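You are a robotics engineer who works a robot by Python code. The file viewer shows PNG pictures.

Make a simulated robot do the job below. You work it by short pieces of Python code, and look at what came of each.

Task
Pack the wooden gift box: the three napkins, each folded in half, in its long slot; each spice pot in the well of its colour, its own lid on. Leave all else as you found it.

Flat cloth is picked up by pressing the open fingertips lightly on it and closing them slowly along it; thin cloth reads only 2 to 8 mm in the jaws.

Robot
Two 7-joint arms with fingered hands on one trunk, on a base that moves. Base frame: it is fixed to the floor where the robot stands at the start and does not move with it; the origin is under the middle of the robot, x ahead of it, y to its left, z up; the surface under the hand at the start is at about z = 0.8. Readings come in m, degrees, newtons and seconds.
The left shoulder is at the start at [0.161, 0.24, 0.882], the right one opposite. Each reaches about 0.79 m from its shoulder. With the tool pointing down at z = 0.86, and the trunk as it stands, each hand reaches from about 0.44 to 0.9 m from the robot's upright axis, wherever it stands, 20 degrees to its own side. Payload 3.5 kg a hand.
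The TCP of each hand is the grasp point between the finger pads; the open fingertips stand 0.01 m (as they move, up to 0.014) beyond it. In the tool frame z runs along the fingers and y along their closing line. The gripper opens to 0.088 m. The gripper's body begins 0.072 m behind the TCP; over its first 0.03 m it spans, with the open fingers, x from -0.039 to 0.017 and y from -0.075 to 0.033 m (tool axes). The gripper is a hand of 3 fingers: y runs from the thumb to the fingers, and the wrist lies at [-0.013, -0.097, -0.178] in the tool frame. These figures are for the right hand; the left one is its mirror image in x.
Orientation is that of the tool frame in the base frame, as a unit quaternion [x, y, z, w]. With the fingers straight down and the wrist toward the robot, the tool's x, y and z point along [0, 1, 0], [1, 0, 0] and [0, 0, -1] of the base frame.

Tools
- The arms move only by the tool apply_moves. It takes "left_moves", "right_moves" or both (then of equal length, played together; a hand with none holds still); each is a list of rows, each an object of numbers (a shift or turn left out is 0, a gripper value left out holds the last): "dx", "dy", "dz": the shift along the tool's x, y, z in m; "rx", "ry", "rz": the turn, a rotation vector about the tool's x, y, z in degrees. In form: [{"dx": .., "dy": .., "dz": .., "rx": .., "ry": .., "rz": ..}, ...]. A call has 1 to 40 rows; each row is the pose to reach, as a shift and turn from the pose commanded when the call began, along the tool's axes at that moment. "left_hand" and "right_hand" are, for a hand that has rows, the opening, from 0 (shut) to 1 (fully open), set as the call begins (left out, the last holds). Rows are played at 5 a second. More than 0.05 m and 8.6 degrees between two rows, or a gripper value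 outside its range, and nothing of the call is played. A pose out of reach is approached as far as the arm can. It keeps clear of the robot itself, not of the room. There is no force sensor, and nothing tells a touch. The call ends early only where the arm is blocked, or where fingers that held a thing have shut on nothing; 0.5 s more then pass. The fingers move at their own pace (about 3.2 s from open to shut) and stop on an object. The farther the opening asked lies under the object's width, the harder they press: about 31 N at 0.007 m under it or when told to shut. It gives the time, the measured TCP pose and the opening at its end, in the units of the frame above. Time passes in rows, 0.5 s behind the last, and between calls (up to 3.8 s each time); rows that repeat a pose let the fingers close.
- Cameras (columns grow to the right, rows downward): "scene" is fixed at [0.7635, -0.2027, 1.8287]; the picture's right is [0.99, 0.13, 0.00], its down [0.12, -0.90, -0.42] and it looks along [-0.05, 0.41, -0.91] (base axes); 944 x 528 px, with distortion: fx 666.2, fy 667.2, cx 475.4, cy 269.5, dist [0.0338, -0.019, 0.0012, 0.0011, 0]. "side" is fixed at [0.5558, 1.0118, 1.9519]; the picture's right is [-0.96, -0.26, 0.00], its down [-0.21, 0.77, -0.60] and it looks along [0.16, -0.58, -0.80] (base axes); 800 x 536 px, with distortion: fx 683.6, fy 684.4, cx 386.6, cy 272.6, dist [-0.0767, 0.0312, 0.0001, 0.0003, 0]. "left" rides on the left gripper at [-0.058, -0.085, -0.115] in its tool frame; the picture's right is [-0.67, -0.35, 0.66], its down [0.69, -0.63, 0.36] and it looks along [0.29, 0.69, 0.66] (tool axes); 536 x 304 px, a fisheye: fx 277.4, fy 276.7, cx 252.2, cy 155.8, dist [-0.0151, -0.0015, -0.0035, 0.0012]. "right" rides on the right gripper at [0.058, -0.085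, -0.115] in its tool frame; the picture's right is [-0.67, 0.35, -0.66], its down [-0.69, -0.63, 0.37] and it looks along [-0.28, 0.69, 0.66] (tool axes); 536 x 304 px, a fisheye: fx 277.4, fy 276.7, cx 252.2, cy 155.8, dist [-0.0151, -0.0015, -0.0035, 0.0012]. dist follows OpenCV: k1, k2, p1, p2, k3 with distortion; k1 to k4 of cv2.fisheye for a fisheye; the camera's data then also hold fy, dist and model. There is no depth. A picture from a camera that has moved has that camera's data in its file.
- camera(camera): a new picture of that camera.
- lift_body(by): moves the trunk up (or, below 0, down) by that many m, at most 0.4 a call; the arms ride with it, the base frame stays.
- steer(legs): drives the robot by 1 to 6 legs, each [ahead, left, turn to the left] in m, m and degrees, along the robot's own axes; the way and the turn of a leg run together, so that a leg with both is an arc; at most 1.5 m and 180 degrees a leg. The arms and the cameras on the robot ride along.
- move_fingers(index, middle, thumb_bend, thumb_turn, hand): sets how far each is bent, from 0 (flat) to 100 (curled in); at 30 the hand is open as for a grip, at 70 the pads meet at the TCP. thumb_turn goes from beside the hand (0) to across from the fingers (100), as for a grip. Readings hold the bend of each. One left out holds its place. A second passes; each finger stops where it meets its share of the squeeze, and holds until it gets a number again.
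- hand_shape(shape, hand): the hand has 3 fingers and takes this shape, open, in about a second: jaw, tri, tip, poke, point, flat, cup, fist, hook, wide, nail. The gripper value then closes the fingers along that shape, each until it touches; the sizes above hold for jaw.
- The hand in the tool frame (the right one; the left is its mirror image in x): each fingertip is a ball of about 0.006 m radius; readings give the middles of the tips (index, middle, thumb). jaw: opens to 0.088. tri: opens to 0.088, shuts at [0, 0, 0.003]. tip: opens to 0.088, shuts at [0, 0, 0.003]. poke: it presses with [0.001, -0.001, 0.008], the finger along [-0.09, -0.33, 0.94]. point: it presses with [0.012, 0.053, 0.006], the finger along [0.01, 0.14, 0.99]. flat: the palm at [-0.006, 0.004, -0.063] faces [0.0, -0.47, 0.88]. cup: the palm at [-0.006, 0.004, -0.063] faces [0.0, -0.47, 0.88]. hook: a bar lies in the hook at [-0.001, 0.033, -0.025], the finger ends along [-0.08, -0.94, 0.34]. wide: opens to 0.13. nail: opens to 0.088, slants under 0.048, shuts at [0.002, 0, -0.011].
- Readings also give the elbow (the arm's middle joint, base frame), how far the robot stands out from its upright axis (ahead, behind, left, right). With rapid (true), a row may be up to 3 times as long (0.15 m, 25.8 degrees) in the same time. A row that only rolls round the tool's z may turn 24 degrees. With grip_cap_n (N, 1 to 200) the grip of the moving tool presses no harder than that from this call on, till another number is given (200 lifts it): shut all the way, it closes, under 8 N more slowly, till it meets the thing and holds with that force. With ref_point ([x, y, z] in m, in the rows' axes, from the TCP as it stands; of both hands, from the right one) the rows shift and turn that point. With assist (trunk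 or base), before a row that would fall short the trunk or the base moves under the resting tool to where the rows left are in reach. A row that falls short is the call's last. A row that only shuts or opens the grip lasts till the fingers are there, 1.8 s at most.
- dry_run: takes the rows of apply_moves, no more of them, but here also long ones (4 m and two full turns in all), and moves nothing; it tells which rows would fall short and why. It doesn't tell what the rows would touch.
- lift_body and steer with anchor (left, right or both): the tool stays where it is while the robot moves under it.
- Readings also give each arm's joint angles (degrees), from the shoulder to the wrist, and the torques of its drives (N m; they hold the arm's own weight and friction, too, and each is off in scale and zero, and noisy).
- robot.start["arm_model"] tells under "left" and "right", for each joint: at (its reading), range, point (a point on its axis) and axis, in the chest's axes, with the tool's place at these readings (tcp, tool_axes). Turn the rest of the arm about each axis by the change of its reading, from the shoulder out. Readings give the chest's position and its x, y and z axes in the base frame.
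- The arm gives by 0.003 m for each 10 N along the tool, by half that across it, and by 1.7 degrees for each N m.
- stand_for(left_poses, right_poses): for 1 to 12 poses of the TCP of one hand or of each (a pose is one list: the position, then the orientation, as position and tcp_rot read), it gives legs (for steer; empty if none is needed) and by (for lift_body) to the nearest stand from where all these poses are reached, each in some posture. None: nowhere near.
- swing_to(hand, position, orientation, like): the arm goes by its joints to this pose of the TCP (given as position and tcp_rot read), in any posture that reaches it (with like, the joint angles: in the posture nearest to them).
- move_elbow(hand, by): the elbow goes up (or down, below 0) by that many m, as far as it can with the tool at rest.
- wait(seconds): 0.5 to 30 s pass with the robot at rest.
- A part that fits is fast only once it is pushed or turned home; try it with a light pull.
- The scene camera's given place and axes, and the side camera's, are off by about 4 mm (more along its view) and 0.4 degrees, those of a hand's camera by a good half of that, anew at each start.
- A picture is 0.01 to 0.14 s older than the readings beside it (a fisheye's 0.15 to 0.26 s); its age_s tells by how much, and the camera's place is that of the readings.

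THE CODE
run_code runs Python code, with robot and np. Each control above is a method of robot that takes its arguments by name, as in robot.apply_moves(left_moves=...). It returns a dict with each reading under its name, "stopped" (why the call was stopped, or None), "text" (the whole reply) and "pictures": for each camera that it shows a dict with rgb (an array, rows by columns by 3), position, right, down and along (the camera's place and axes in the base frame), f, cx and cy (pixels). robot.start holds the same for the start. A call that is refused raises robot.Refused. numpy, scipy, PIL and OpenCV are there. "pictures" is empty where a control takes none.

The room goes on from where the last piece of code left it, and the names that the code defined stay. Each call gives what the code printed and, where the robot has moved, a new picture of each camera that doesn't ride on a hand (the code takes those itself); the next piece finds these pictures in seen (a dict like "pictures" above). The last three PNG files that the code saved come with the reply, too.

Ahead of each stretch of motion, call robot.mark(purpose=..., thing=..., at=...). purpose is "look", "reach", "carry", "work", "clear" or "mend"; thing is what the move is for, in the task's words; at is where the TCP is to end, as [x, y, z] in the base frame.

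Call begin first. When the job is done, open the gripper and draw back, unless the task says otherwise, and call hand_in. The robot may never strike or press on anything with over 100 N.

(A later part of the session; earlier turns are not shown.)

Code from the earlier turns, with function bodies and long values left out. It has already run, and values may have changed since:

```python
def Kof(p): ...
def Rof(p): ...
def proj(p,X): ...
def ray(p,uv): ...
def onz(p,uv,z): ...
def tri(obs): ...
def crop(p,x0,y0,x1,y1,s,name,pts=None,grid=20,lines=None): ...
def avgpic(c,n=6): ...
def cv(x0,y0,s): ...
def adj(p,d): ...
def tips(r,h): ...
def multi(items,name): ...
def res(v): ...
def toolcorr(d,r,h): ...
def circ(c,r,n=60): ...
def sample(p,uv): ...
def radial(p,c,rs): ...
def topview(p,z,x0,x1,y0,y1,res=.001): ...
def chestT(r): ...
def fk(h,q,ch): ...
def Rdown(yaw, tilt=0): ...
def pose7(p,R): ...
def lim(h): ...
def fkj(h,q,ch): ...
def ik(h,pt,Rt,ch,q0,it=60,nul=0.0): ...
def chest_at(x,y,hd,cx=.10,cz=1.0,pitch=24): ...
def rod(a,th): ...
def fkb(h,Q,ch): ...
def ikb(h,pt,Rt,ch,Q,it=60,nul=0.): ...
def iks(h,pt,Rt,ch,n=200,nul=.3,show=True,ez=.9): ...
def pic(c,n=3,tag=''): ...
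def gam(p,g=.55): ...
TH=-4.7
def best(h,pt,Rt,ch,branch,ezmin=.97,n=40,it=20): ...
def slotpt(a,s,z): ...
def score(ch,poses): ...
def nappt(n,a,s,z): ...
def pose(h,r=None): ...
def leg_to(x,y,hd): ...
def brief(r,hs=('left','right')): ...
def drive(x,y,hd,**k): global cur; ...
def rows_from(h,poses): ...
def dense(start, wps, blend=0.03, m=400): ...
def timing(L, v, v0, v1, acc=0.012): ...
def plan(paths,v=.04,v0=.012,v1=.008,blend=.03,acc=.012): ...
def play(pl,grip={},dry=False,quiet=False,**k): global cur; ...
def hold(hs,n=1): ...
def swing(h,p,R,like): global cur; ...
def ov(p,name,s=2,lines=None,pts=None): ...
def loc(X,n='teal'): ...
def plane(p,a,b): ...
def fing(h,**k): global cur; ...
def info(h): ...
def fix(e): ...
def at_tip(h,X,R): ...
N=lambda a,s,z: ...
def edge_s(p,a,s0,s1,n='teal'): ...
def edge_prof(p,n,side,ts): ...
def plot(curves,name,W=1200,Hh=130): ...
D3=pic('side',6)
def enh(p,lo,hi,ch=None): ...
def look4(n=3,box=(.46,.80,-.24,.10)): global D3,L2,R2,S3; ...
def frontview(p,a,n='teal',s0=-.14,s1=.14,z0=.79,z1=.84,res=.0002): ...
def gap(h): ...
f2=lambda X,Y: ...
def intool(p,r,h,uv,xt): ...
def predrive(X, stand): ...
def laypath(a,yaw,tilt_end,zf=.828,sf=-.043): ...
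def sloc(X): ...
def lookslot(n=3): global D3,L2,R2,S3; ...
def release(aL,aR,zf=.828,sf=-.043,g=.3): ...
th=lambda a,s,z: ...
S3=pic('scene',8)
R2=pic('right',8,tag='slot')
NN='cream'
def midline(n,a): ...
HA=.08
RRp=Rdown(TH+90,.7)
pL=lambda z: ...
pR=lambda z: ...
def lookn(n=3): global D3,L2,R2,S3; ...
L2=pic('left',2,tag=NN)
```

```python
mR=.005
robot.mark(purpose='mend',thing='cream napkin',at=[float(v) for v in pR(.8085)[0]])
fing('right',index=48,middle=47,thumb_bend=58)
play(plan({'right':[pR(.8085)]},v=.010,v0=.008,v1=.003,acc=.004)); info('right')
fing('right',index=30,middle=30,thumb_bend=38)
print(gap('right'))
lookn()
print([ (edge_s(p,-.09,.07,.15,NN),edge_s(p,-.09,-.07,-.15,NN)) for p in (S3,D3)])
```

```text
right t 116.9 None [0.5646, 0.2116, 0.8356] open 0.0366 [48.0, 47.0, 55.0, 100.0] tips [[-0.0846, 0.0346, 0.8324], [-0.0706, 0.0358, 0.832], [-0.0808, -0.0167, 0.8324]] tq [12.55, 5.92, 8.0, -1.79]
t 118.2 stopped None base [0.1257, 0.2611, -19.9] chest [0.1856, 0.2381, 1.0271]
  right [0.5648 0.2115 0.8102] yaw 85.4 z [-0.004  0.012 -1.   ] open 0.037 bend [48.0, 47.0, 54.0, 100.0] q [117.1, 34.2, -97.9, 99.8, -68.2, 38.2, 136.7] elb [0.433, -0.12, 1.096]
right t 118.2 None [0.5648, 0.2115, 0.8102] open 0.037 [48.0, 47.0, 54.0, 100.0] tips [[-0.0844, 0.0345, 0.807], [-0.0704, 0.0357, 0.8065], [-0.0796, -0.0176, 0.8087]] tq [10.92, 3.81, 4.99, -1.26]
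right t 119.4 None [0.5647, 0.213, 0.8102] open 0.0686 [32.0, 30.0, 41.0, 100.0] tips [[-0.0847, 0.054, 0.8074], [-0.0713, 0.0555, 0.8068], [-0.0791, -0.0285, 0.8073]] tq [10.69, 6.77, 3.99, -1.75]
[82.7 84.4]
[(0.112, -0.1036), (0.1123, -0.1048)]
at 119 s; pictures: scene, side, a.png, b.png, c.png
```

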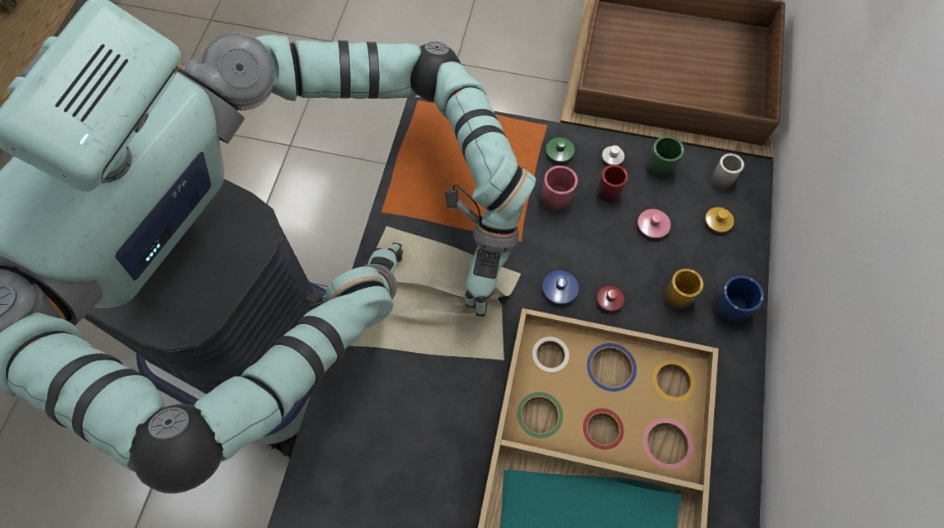

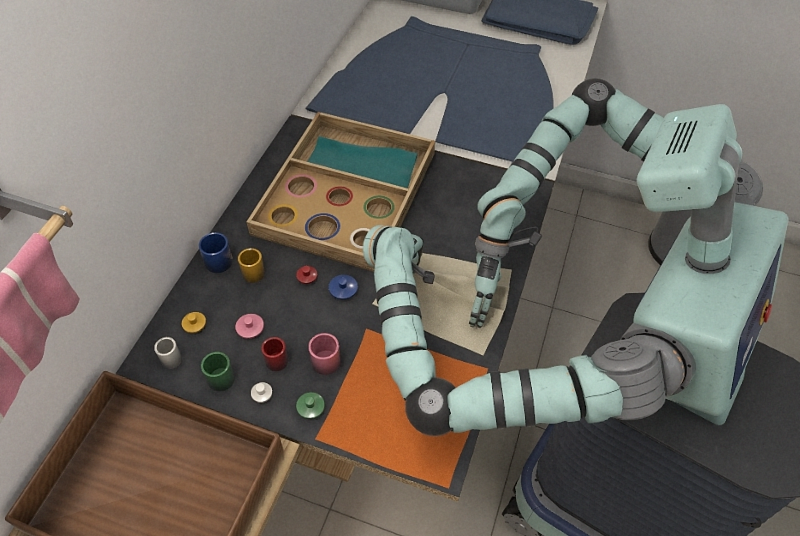

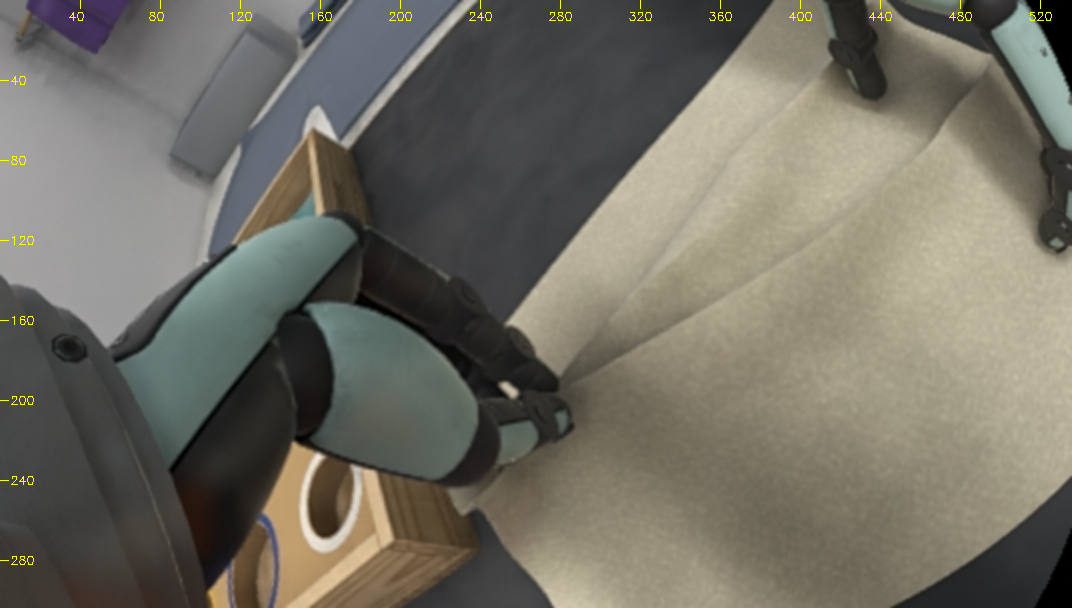

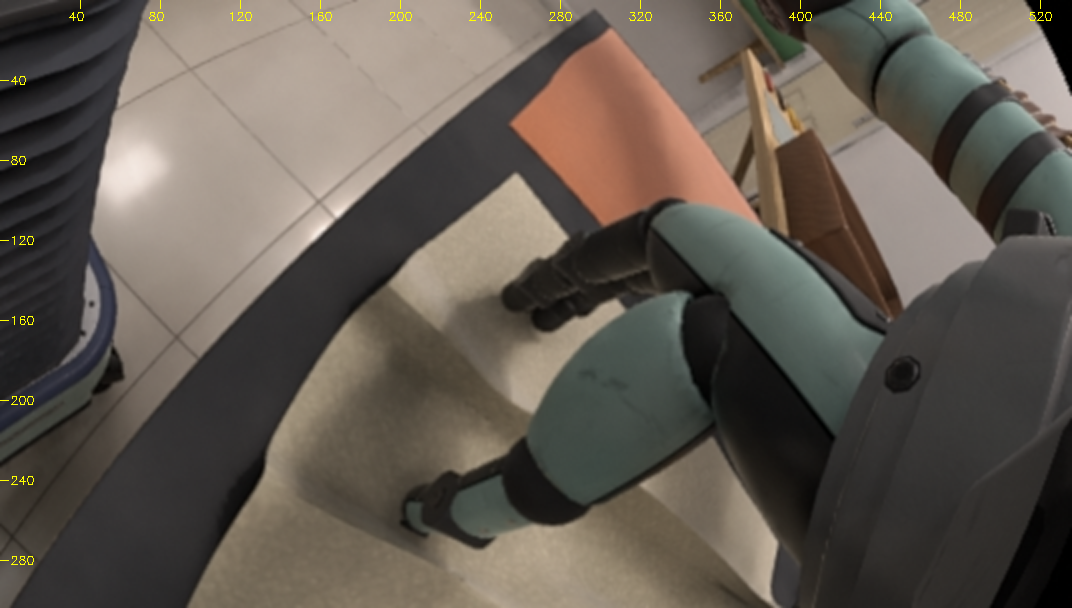

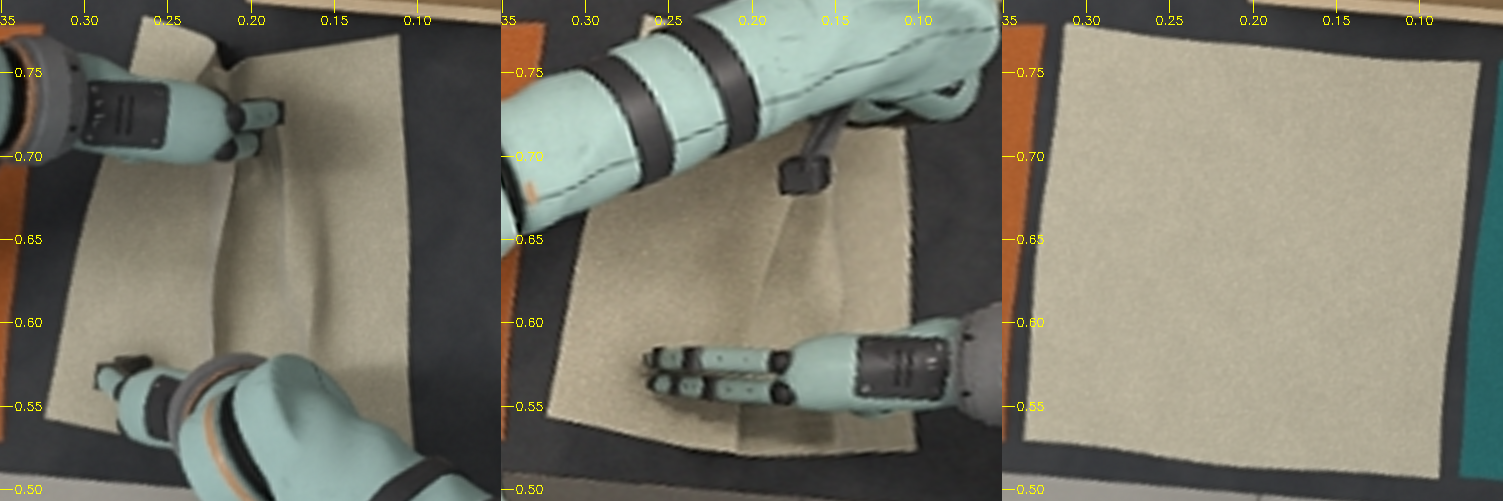

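```python
multi([(R2,80,70,320,304,4),(L2,380,0,536,140,5)],'a.png')
for z in (.805,.81,.815,.82,.825):
    print(z,'R main', loc(onz(R2,[(192,141),(215,160),(240,187),(262,203),(325,245)],z),NN)[:,:2].tolist())
    print(z,'L main', loc(onz(L2,[(495,27),(475,52),(465,70),(440,92),(410,118)],z),NN)[:,:2].tolist())
for z in (.805,.81,.815,.82):
    print(z,'R 2nd', loc(onz(R2,[(133,232),(160,253),(200,274),(230,290)],z),NN)[:,:2].tolist())
    print(z,'L 2nd', loc(onz(L2,[(413,35),(380,65),(350,97),(325,130)],z),NN)[:,:2].tolist())
print(loc(onz(R2,[(258,86),(205,126),(168,165),(145,200),(110,272)],.801),NN))
```

```text
0.805 R main [[-0.1229, 0.0161], [-0.1053, 0.0178], [-0.083, 0.0159], [-0.0642, 0.0186], [0.0037, 0.0301]]
0.805 L main [[-0.1217, 0.0015], [-0.0899, 0.0006], [-0.0719, 0.0031], [-0.0465, -0.0007], [-0.0186, -0.0043]]
0.81 R main [[-0.1235, 0.0119], [-0.1066, 0.0136], [-0.0852, 0.0117], [-0.0673, 0.0143], [-0.0021, 0.0254]]
0.81 L main [[-0.1172, 0.0042], [-0.0864, 0.0033], [-0.069, 0.0057], [-0.0443, 0.002], [-0.0174, -0.0014]]
0.815 R main [[-0.1241, 0.0077], [-0.1079, 0.0093], [-0.0874, 0.0076], [-0.0703, 0.01], [-0.0079, 0.0206]]
0.815 L main [[-0.1127, 0.0068], [-0.0829, 0.0059], [-0.066, 0.0083], [-0.0422, 0.0048], [-0.0161, 0.0014]]
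0.82 R main [[-0.1247, 0.0035], [-0.1093, 0.0051], [-0.0897, 0.0034], [-0.0733, 0.0057], [-0.0137, 0.0158]]
0.82 L main [[-0.1082, 0.0095], [-0.0794, 0.0086], [-0.0631, 0.0109], [-0.0401, 0.0075], [-0.0148, 0.0042]]
0.825 R main [[-0.1253, -0.0006], [-0.1106, 0.0008], [-0.0919, -0.0008], [-0.0763, 0.0014], [-0.0195, 0.0111]]
0.825 L main [[-0.1037, 0.0122], [-0.0759, 0.0113], [-0.0601, 0.0135], [-0.0379, 0.0102], [-0.0136, 0.0071]]
0.805 R 2nd [[-0.1188, -0.0472], [-0.1029, -0.047], [-0.0799, -0.0435], [-0.0601, -0.0415]]
0.805 L 2nd [[-0.0763, -0.051], [-0.0377, -0.0545], [-0.0025, -0.0538], [0.0288, -0.0484]]
0.81 R 2nd [[-0.1196, -0.0488], [-0.1043, -0.0486], [-0.0822, -0.0452], [-0.0633, -0.0433]]
0.81 L 2nd [[-0.0732, -0.0467], [-0.0359, -0.0501], [-0.0017, -0.0494], [0.0286, -0.0442]]
0.815 R 2nd [[-0.1203, -0.0503], [-0.1057, -0.0502], [-0.0846, -0.047], [-0.0665, -0.0451]]
0.815 L 2nd [[-0.0701, -0.0424], [-0.034, -0.0457], [-0.001, -0.045], [0.0284, -0.04]]
0.82 R 2nd [[-0.1211, -0.0519], [-0.1072, -0.0518], [-0.087, -0.0487], [-0.0697, -0.047]]
0.82 L 2nd [[-0.067, -0.0381], [-0.0321, -0.0413], [-0.0002, -0.0406], [0.0281, -0.0357]]
[[-0.1102  0.1128  0.801 ]
 [-0.1222  0.0357  0.801 ]
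 [-0.1244 -0.0044  0.801 ]
 [-0.1226 -0.0289  0.801 ]
 [-0.1165 -0.0683  0.801 ]]
at 119 s; pictures: a.png
```

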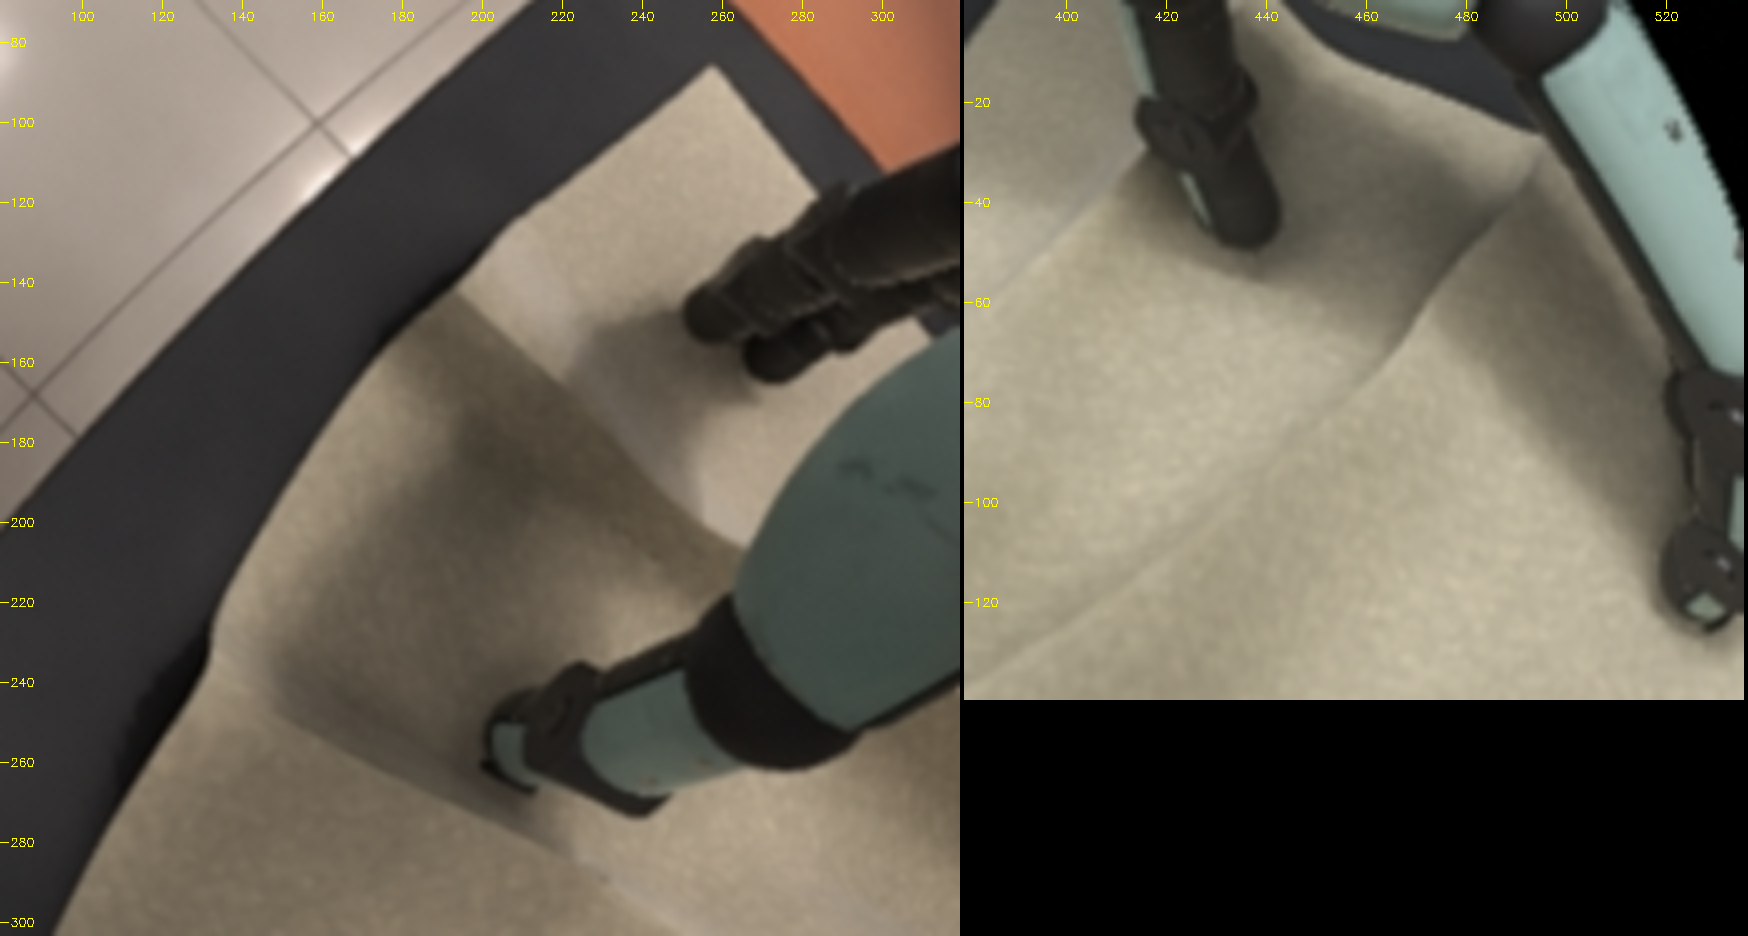

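```python
robot.mark(purpose='mend',thing='cream napkin',at=[float(v) for v in pR(.8075)[0]])
play({'right':[(N(-HA,mR,.8075),Rdown(TH+90,1.6))]}); info('right')
fing('right',index=26,middle=25,thumb_bend=28)
lookn()
print([ (edge_s(p,-.09,.07,.15,NN),edge_s(p,-.09,-.07,-.15,NN)) for p in (S3,D3)])
```

```text
t 120.1 stopped None base [0.1257, 0.2611, -19.9] chest [0.1851, 0.239, 1.0271]
  right [0.5648 0.2128 0.8107] yaw 85.4 z [ 0.003  0.02  -1.   ] open 0.07 bend [30.0, 30.0, 41.0, 99.0] q [116.8, 34.4, -97.7, 100.0, -68.2, 37.6, 136.8] elb [0.433, -0.121, 1.095]
right t 120.1 None [0.5648, 0.2128, 0.8107] open 0.07 [30.0, 30.0, 41.0, 99.0] tips [[-0.0857, 0.055, 0.8101], [-0.0712, 0.0554, 0.8079], [-0.0789, -0.0286, 0.8074]] tq [9.57, 6.07, 2.68, -1.94]
right t 121.3 None [0.565, 0.2111, 0.8072] open 0.0944 [26.0, 25.0, 15.0, 98.0] tips [[-0.0856, 0.0576, 0.8087], [-0.07, 0.0606, 0.8058], [-0.0757, -0.0514, 0.8063]] tq [12.41, 6.21, 7.96, -1.48]
[(0.1114, -0.1051), (0.1111, -0.106)]
at 121 s; pictures: scene, side, a.png, b.png, c.png
```

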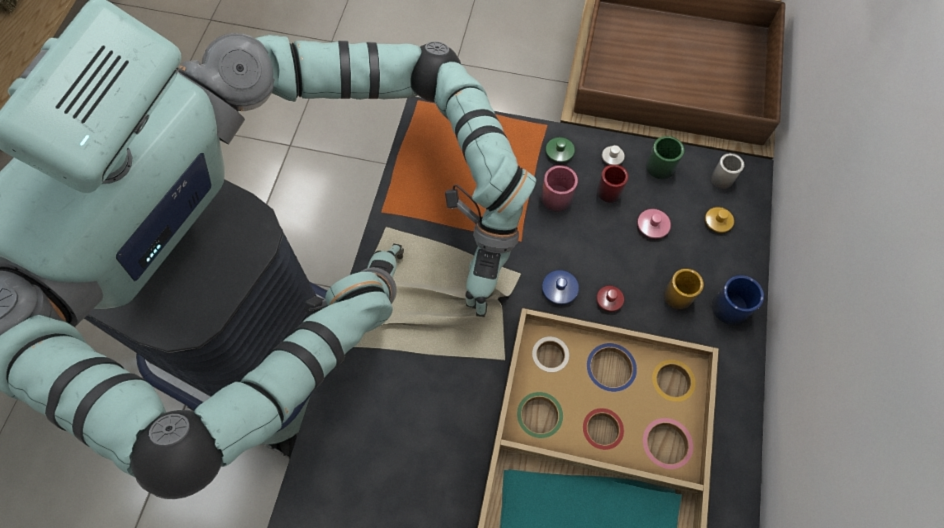

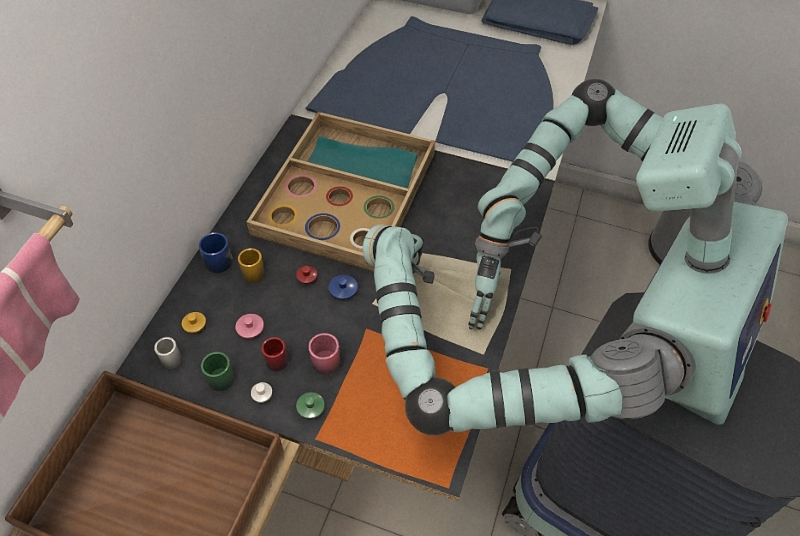

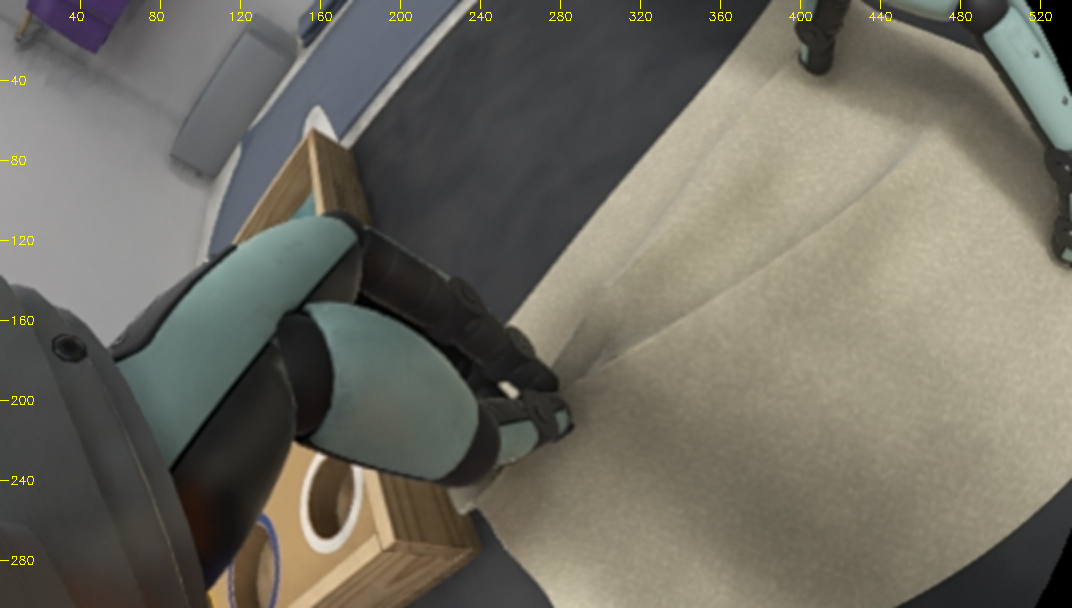

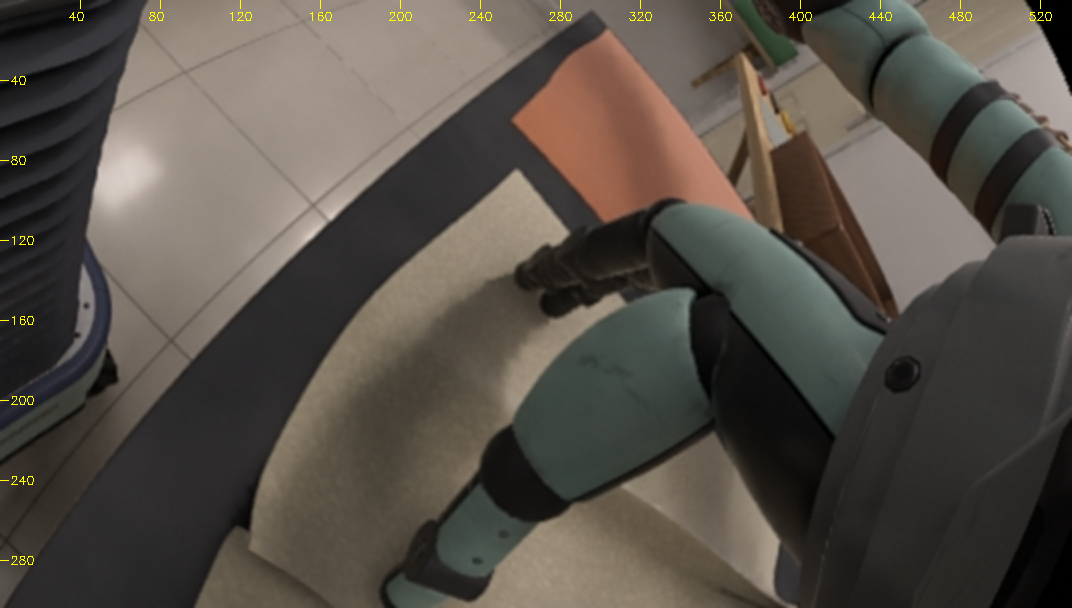

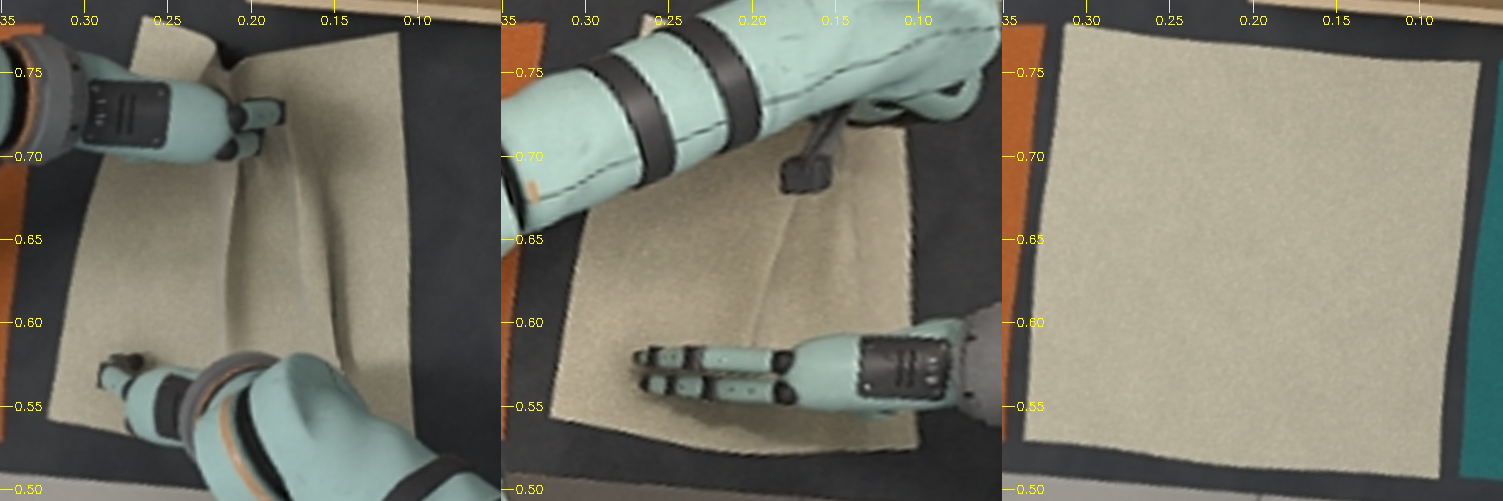

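```python
mR=-.014
robot.mark(purpose='reach',thing='cream napkin',at=[float(v) for v in pR(.8087)[0]])
play(plan({'right':[(N(-HA,.005,.818),RRp),(N(-HA,-.006,.828),RRp)]},v=.012,v0=.008,v1=.008,acc=.004),quiet=True)
fing('right',index=54,middle=53,thumb_bend=56)
play(plan({'right':[pR(.82),pR(.8085)]},v=.008,v0=.008,v1=.003,acc=.004)); info('right')
lookn()
print([ (edge_s(p,-.09,.07,.15,NN),edge_s(p,-.09,-.07,-.15,NN)) for p in (S3,D3)])
```

```text
right t 123.5 None [0.5637, 0.2007, 0.828] open 0.0323 [52.0, 53.0, 52.0, 100.0] tips [[-0.085, 0.0188, 0.8239], [-0.0709, 0.0186, 0.824], [-0.08, -0.0284, 0.8251]] tq [12.41, 5.73, 7.87, -1.69]
t 124.6 stopped None base [0.1257, 0.2611, -19.9] chest [0.1852, 0.2381, 1.0271]
  right [0.5633 0.1924 0.8103] yaw 85.4 z [ 0.001  0.016 -1.   ] open 0.031 bend [54.0, 53.0, 55.0, 100.0] q [116.2, 37.5, -97.9, 101.7, -68.1, 38.6, 134.5] elb [0.426, -0.136, 1.095]
right t 124.6 None [0.5633, 0.1924, 0.8103] open 0.031 [54.0, 53.0, 55.0, 100.0] tips [[-0.0849, 0.0076, 0.8072], [-0.0706, 0.0102, 0.8063], [-0.0801, -0.038, 0.8079]] tq [11.19, 4.12, 5.38, -1.54]
[(0.1114, -0.1051), (0.1111, -0.1153)]
at 125 s; pictures: scene, side, a.png, b.png, c.png
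```

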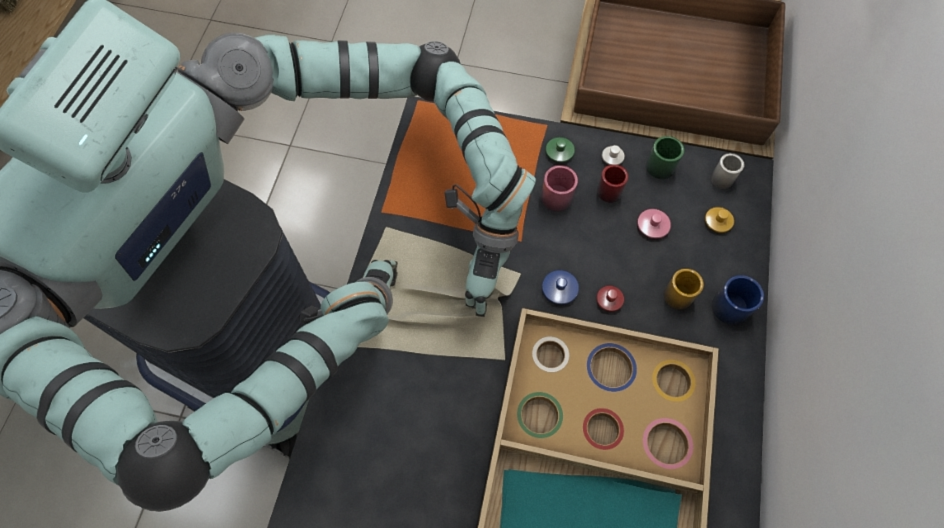

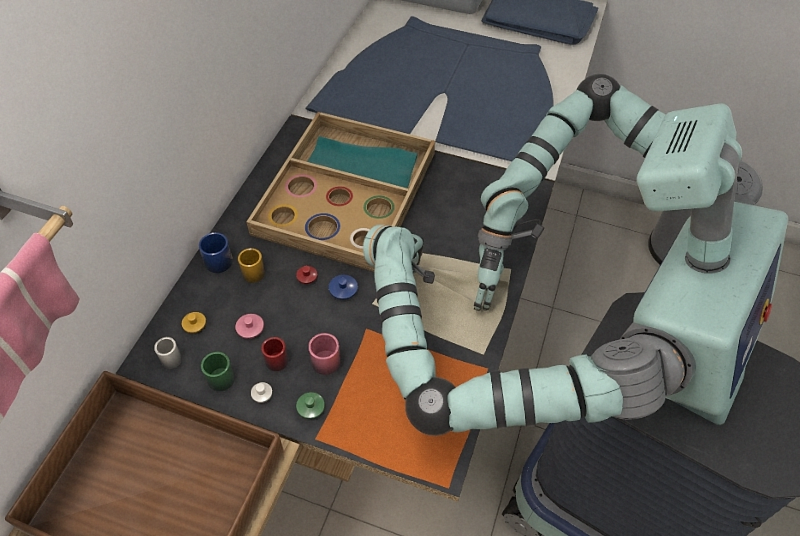

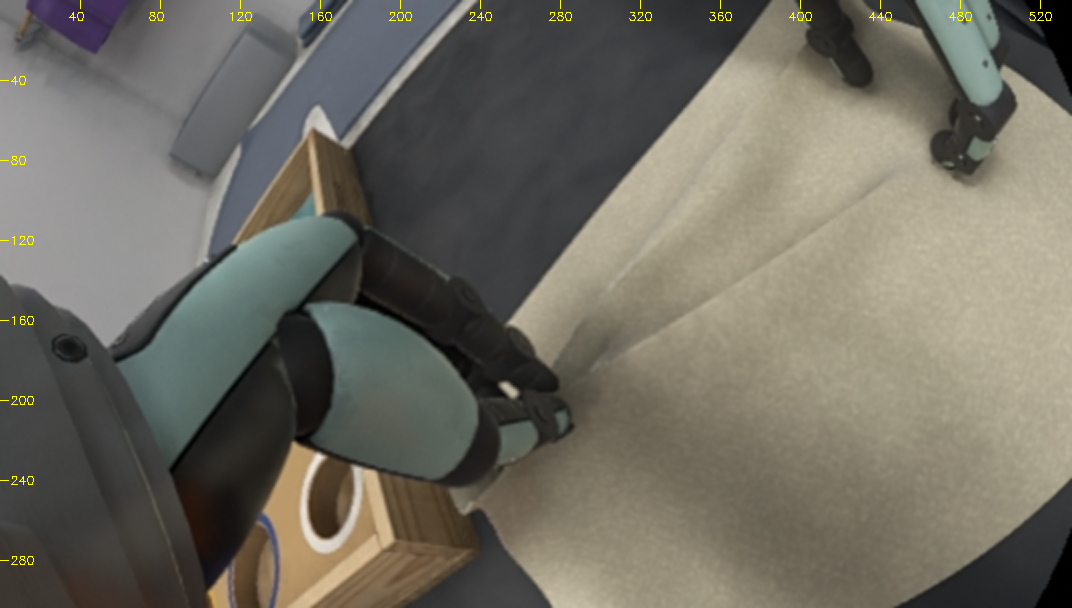

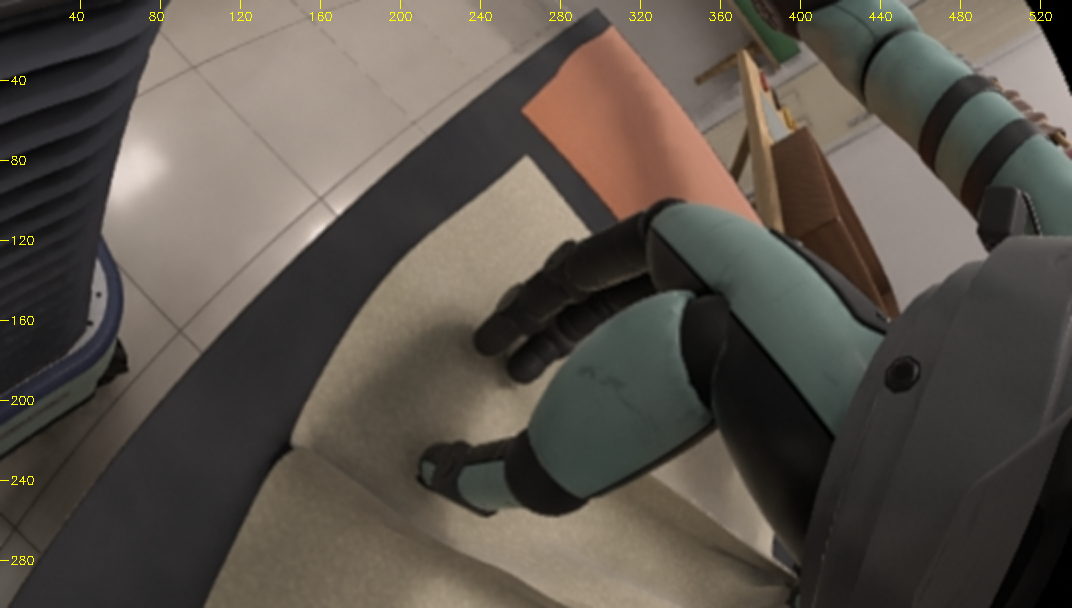

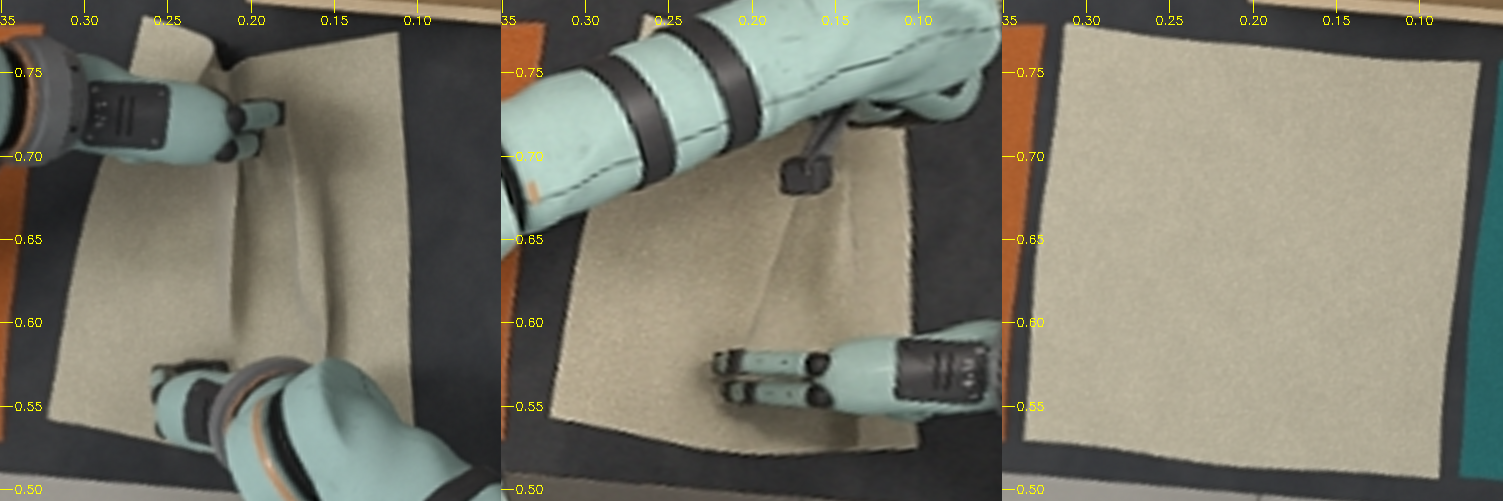

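```python
fing('right',index=63,middle=62,thumb_bend=63)
print(gap('right'))
lookn()
print([ (edge_s(p,-.09,.07,.15,NN),edge_s(p,-.09,-.07,-.15,NN)) for p in (S3,D3)])
multi([(R2,120,100,320,304,4),(L2,380,0,536,140,5)],'b.png')
```

```text
right t 125.5 None [0.563, 0.1915, 0.8109] open 0.0191 [63.0, 62.0, 60.0, 100.0] tips [[-0.085, -0.0029, 0.807], [-0.0708, -0.0009, 0.8069], [-0.0797, -0.0365, 0.8074]] tq [10.48, 2.22, 5.79, -0.94]
[34.  36.7]
[(0.1114, -0.1051), (0.1111, -0.1099)]
at 126 s; pictures: scene, side, a.png, c.png, b.png
```

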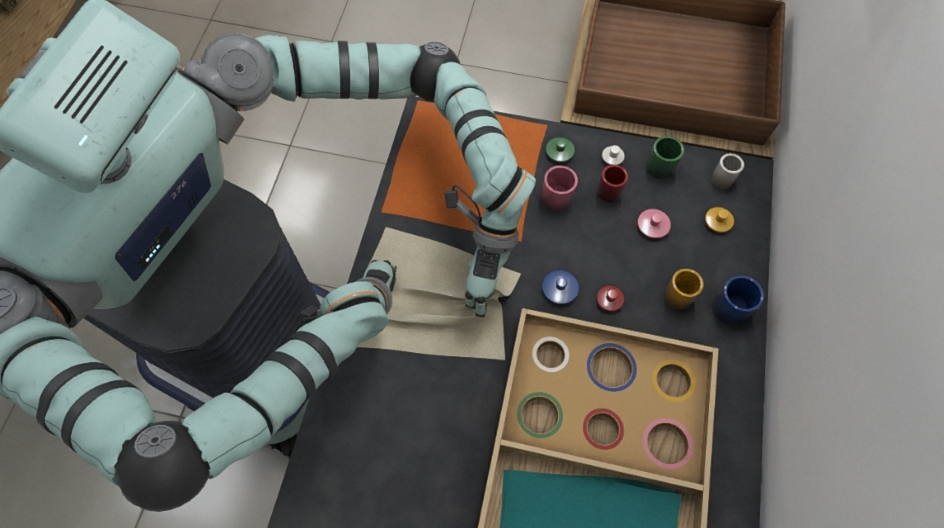

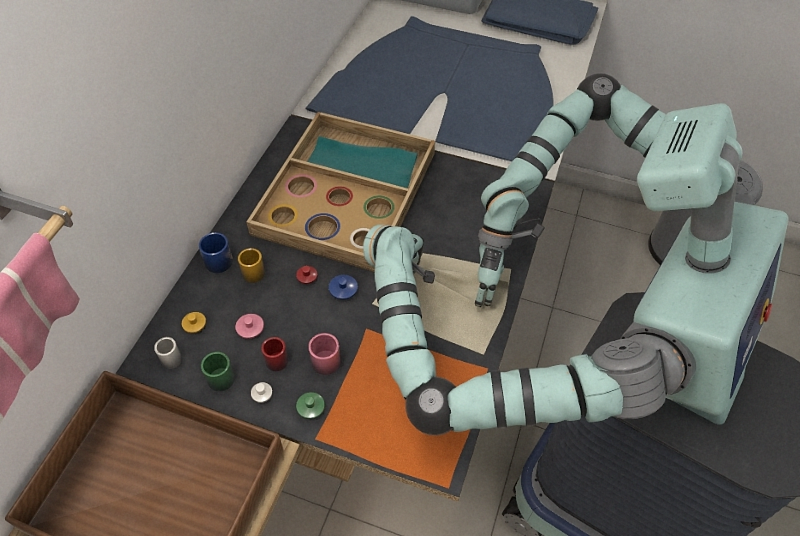

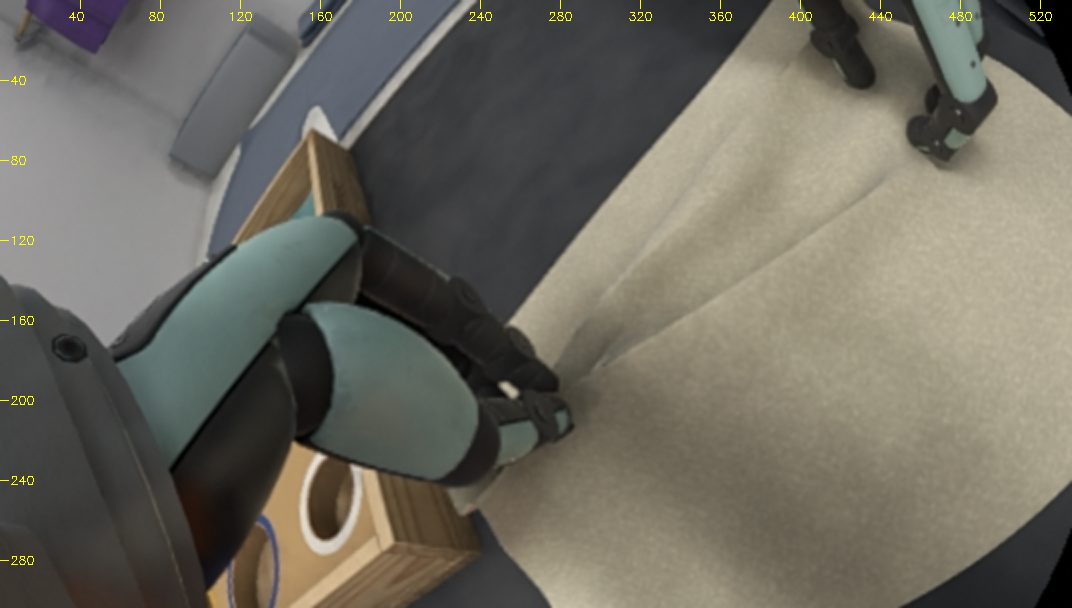

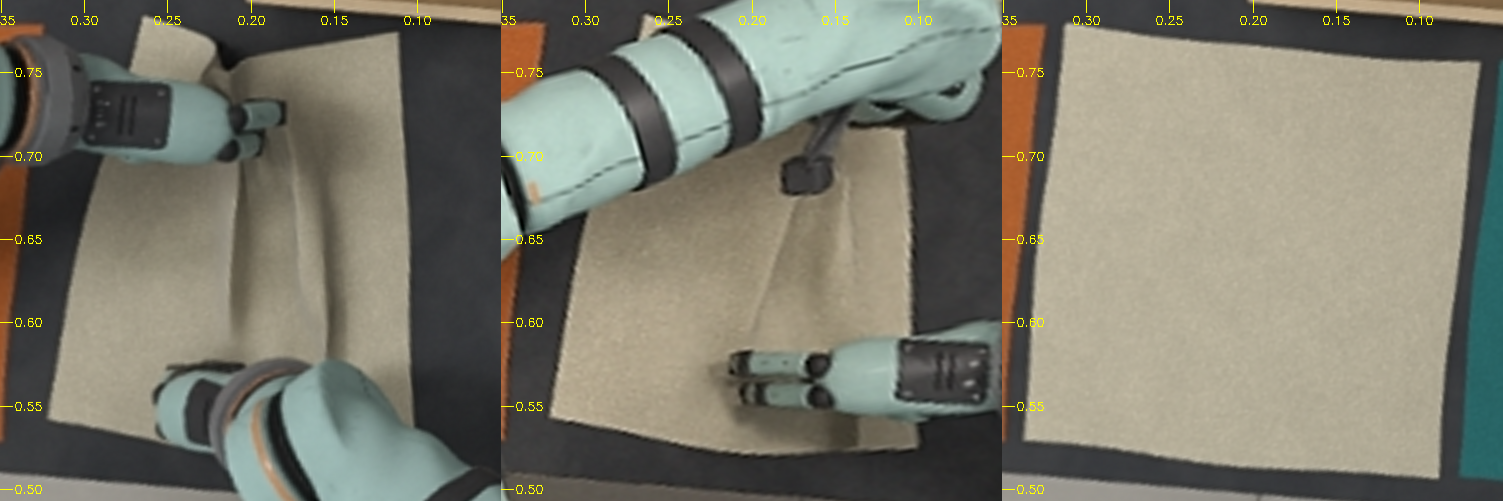

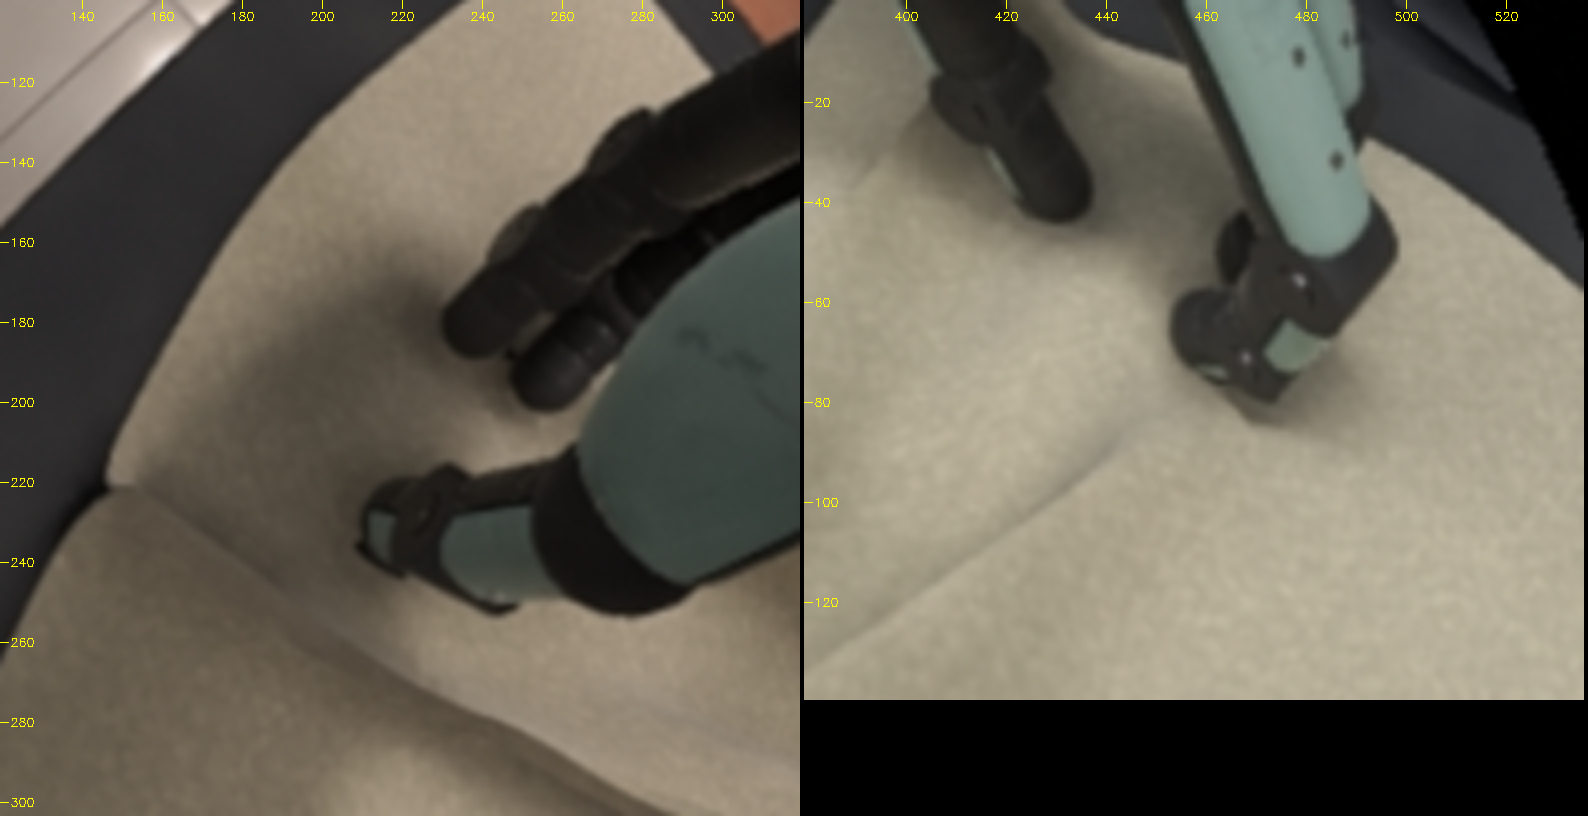

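```python
fing('right',thumb_bend=68)
print(gap('right'))
lookn()
print([ (edge_s(p,-.09,.07,.15,NN),edge_s(p,-.09,-.07,-.15,NN)) for p in (S3,D3)])
multi([(R2,120,100,320,304,4),(L2,380,0,536,140,5)],'b.png')
```

```text
right t 126.4 None [0.563, 0.1907, 0.8116] open 0.0178 [63.0, 62.0, 67.0, 100.0] tips [[-0.0849, -0.0037, 0.8077], [-0.0707, -0.0017, 0.8075], [-0.0795, -0.0352, 0.808]] tq [9.82, 1.49, 5.82, -0.72]
[31.9 34.7]
[(0.1114, -0.1051), (0.1108, -0.1102)]
at 126 s; pictures: scene, side, a.png, c.png, b.png
```

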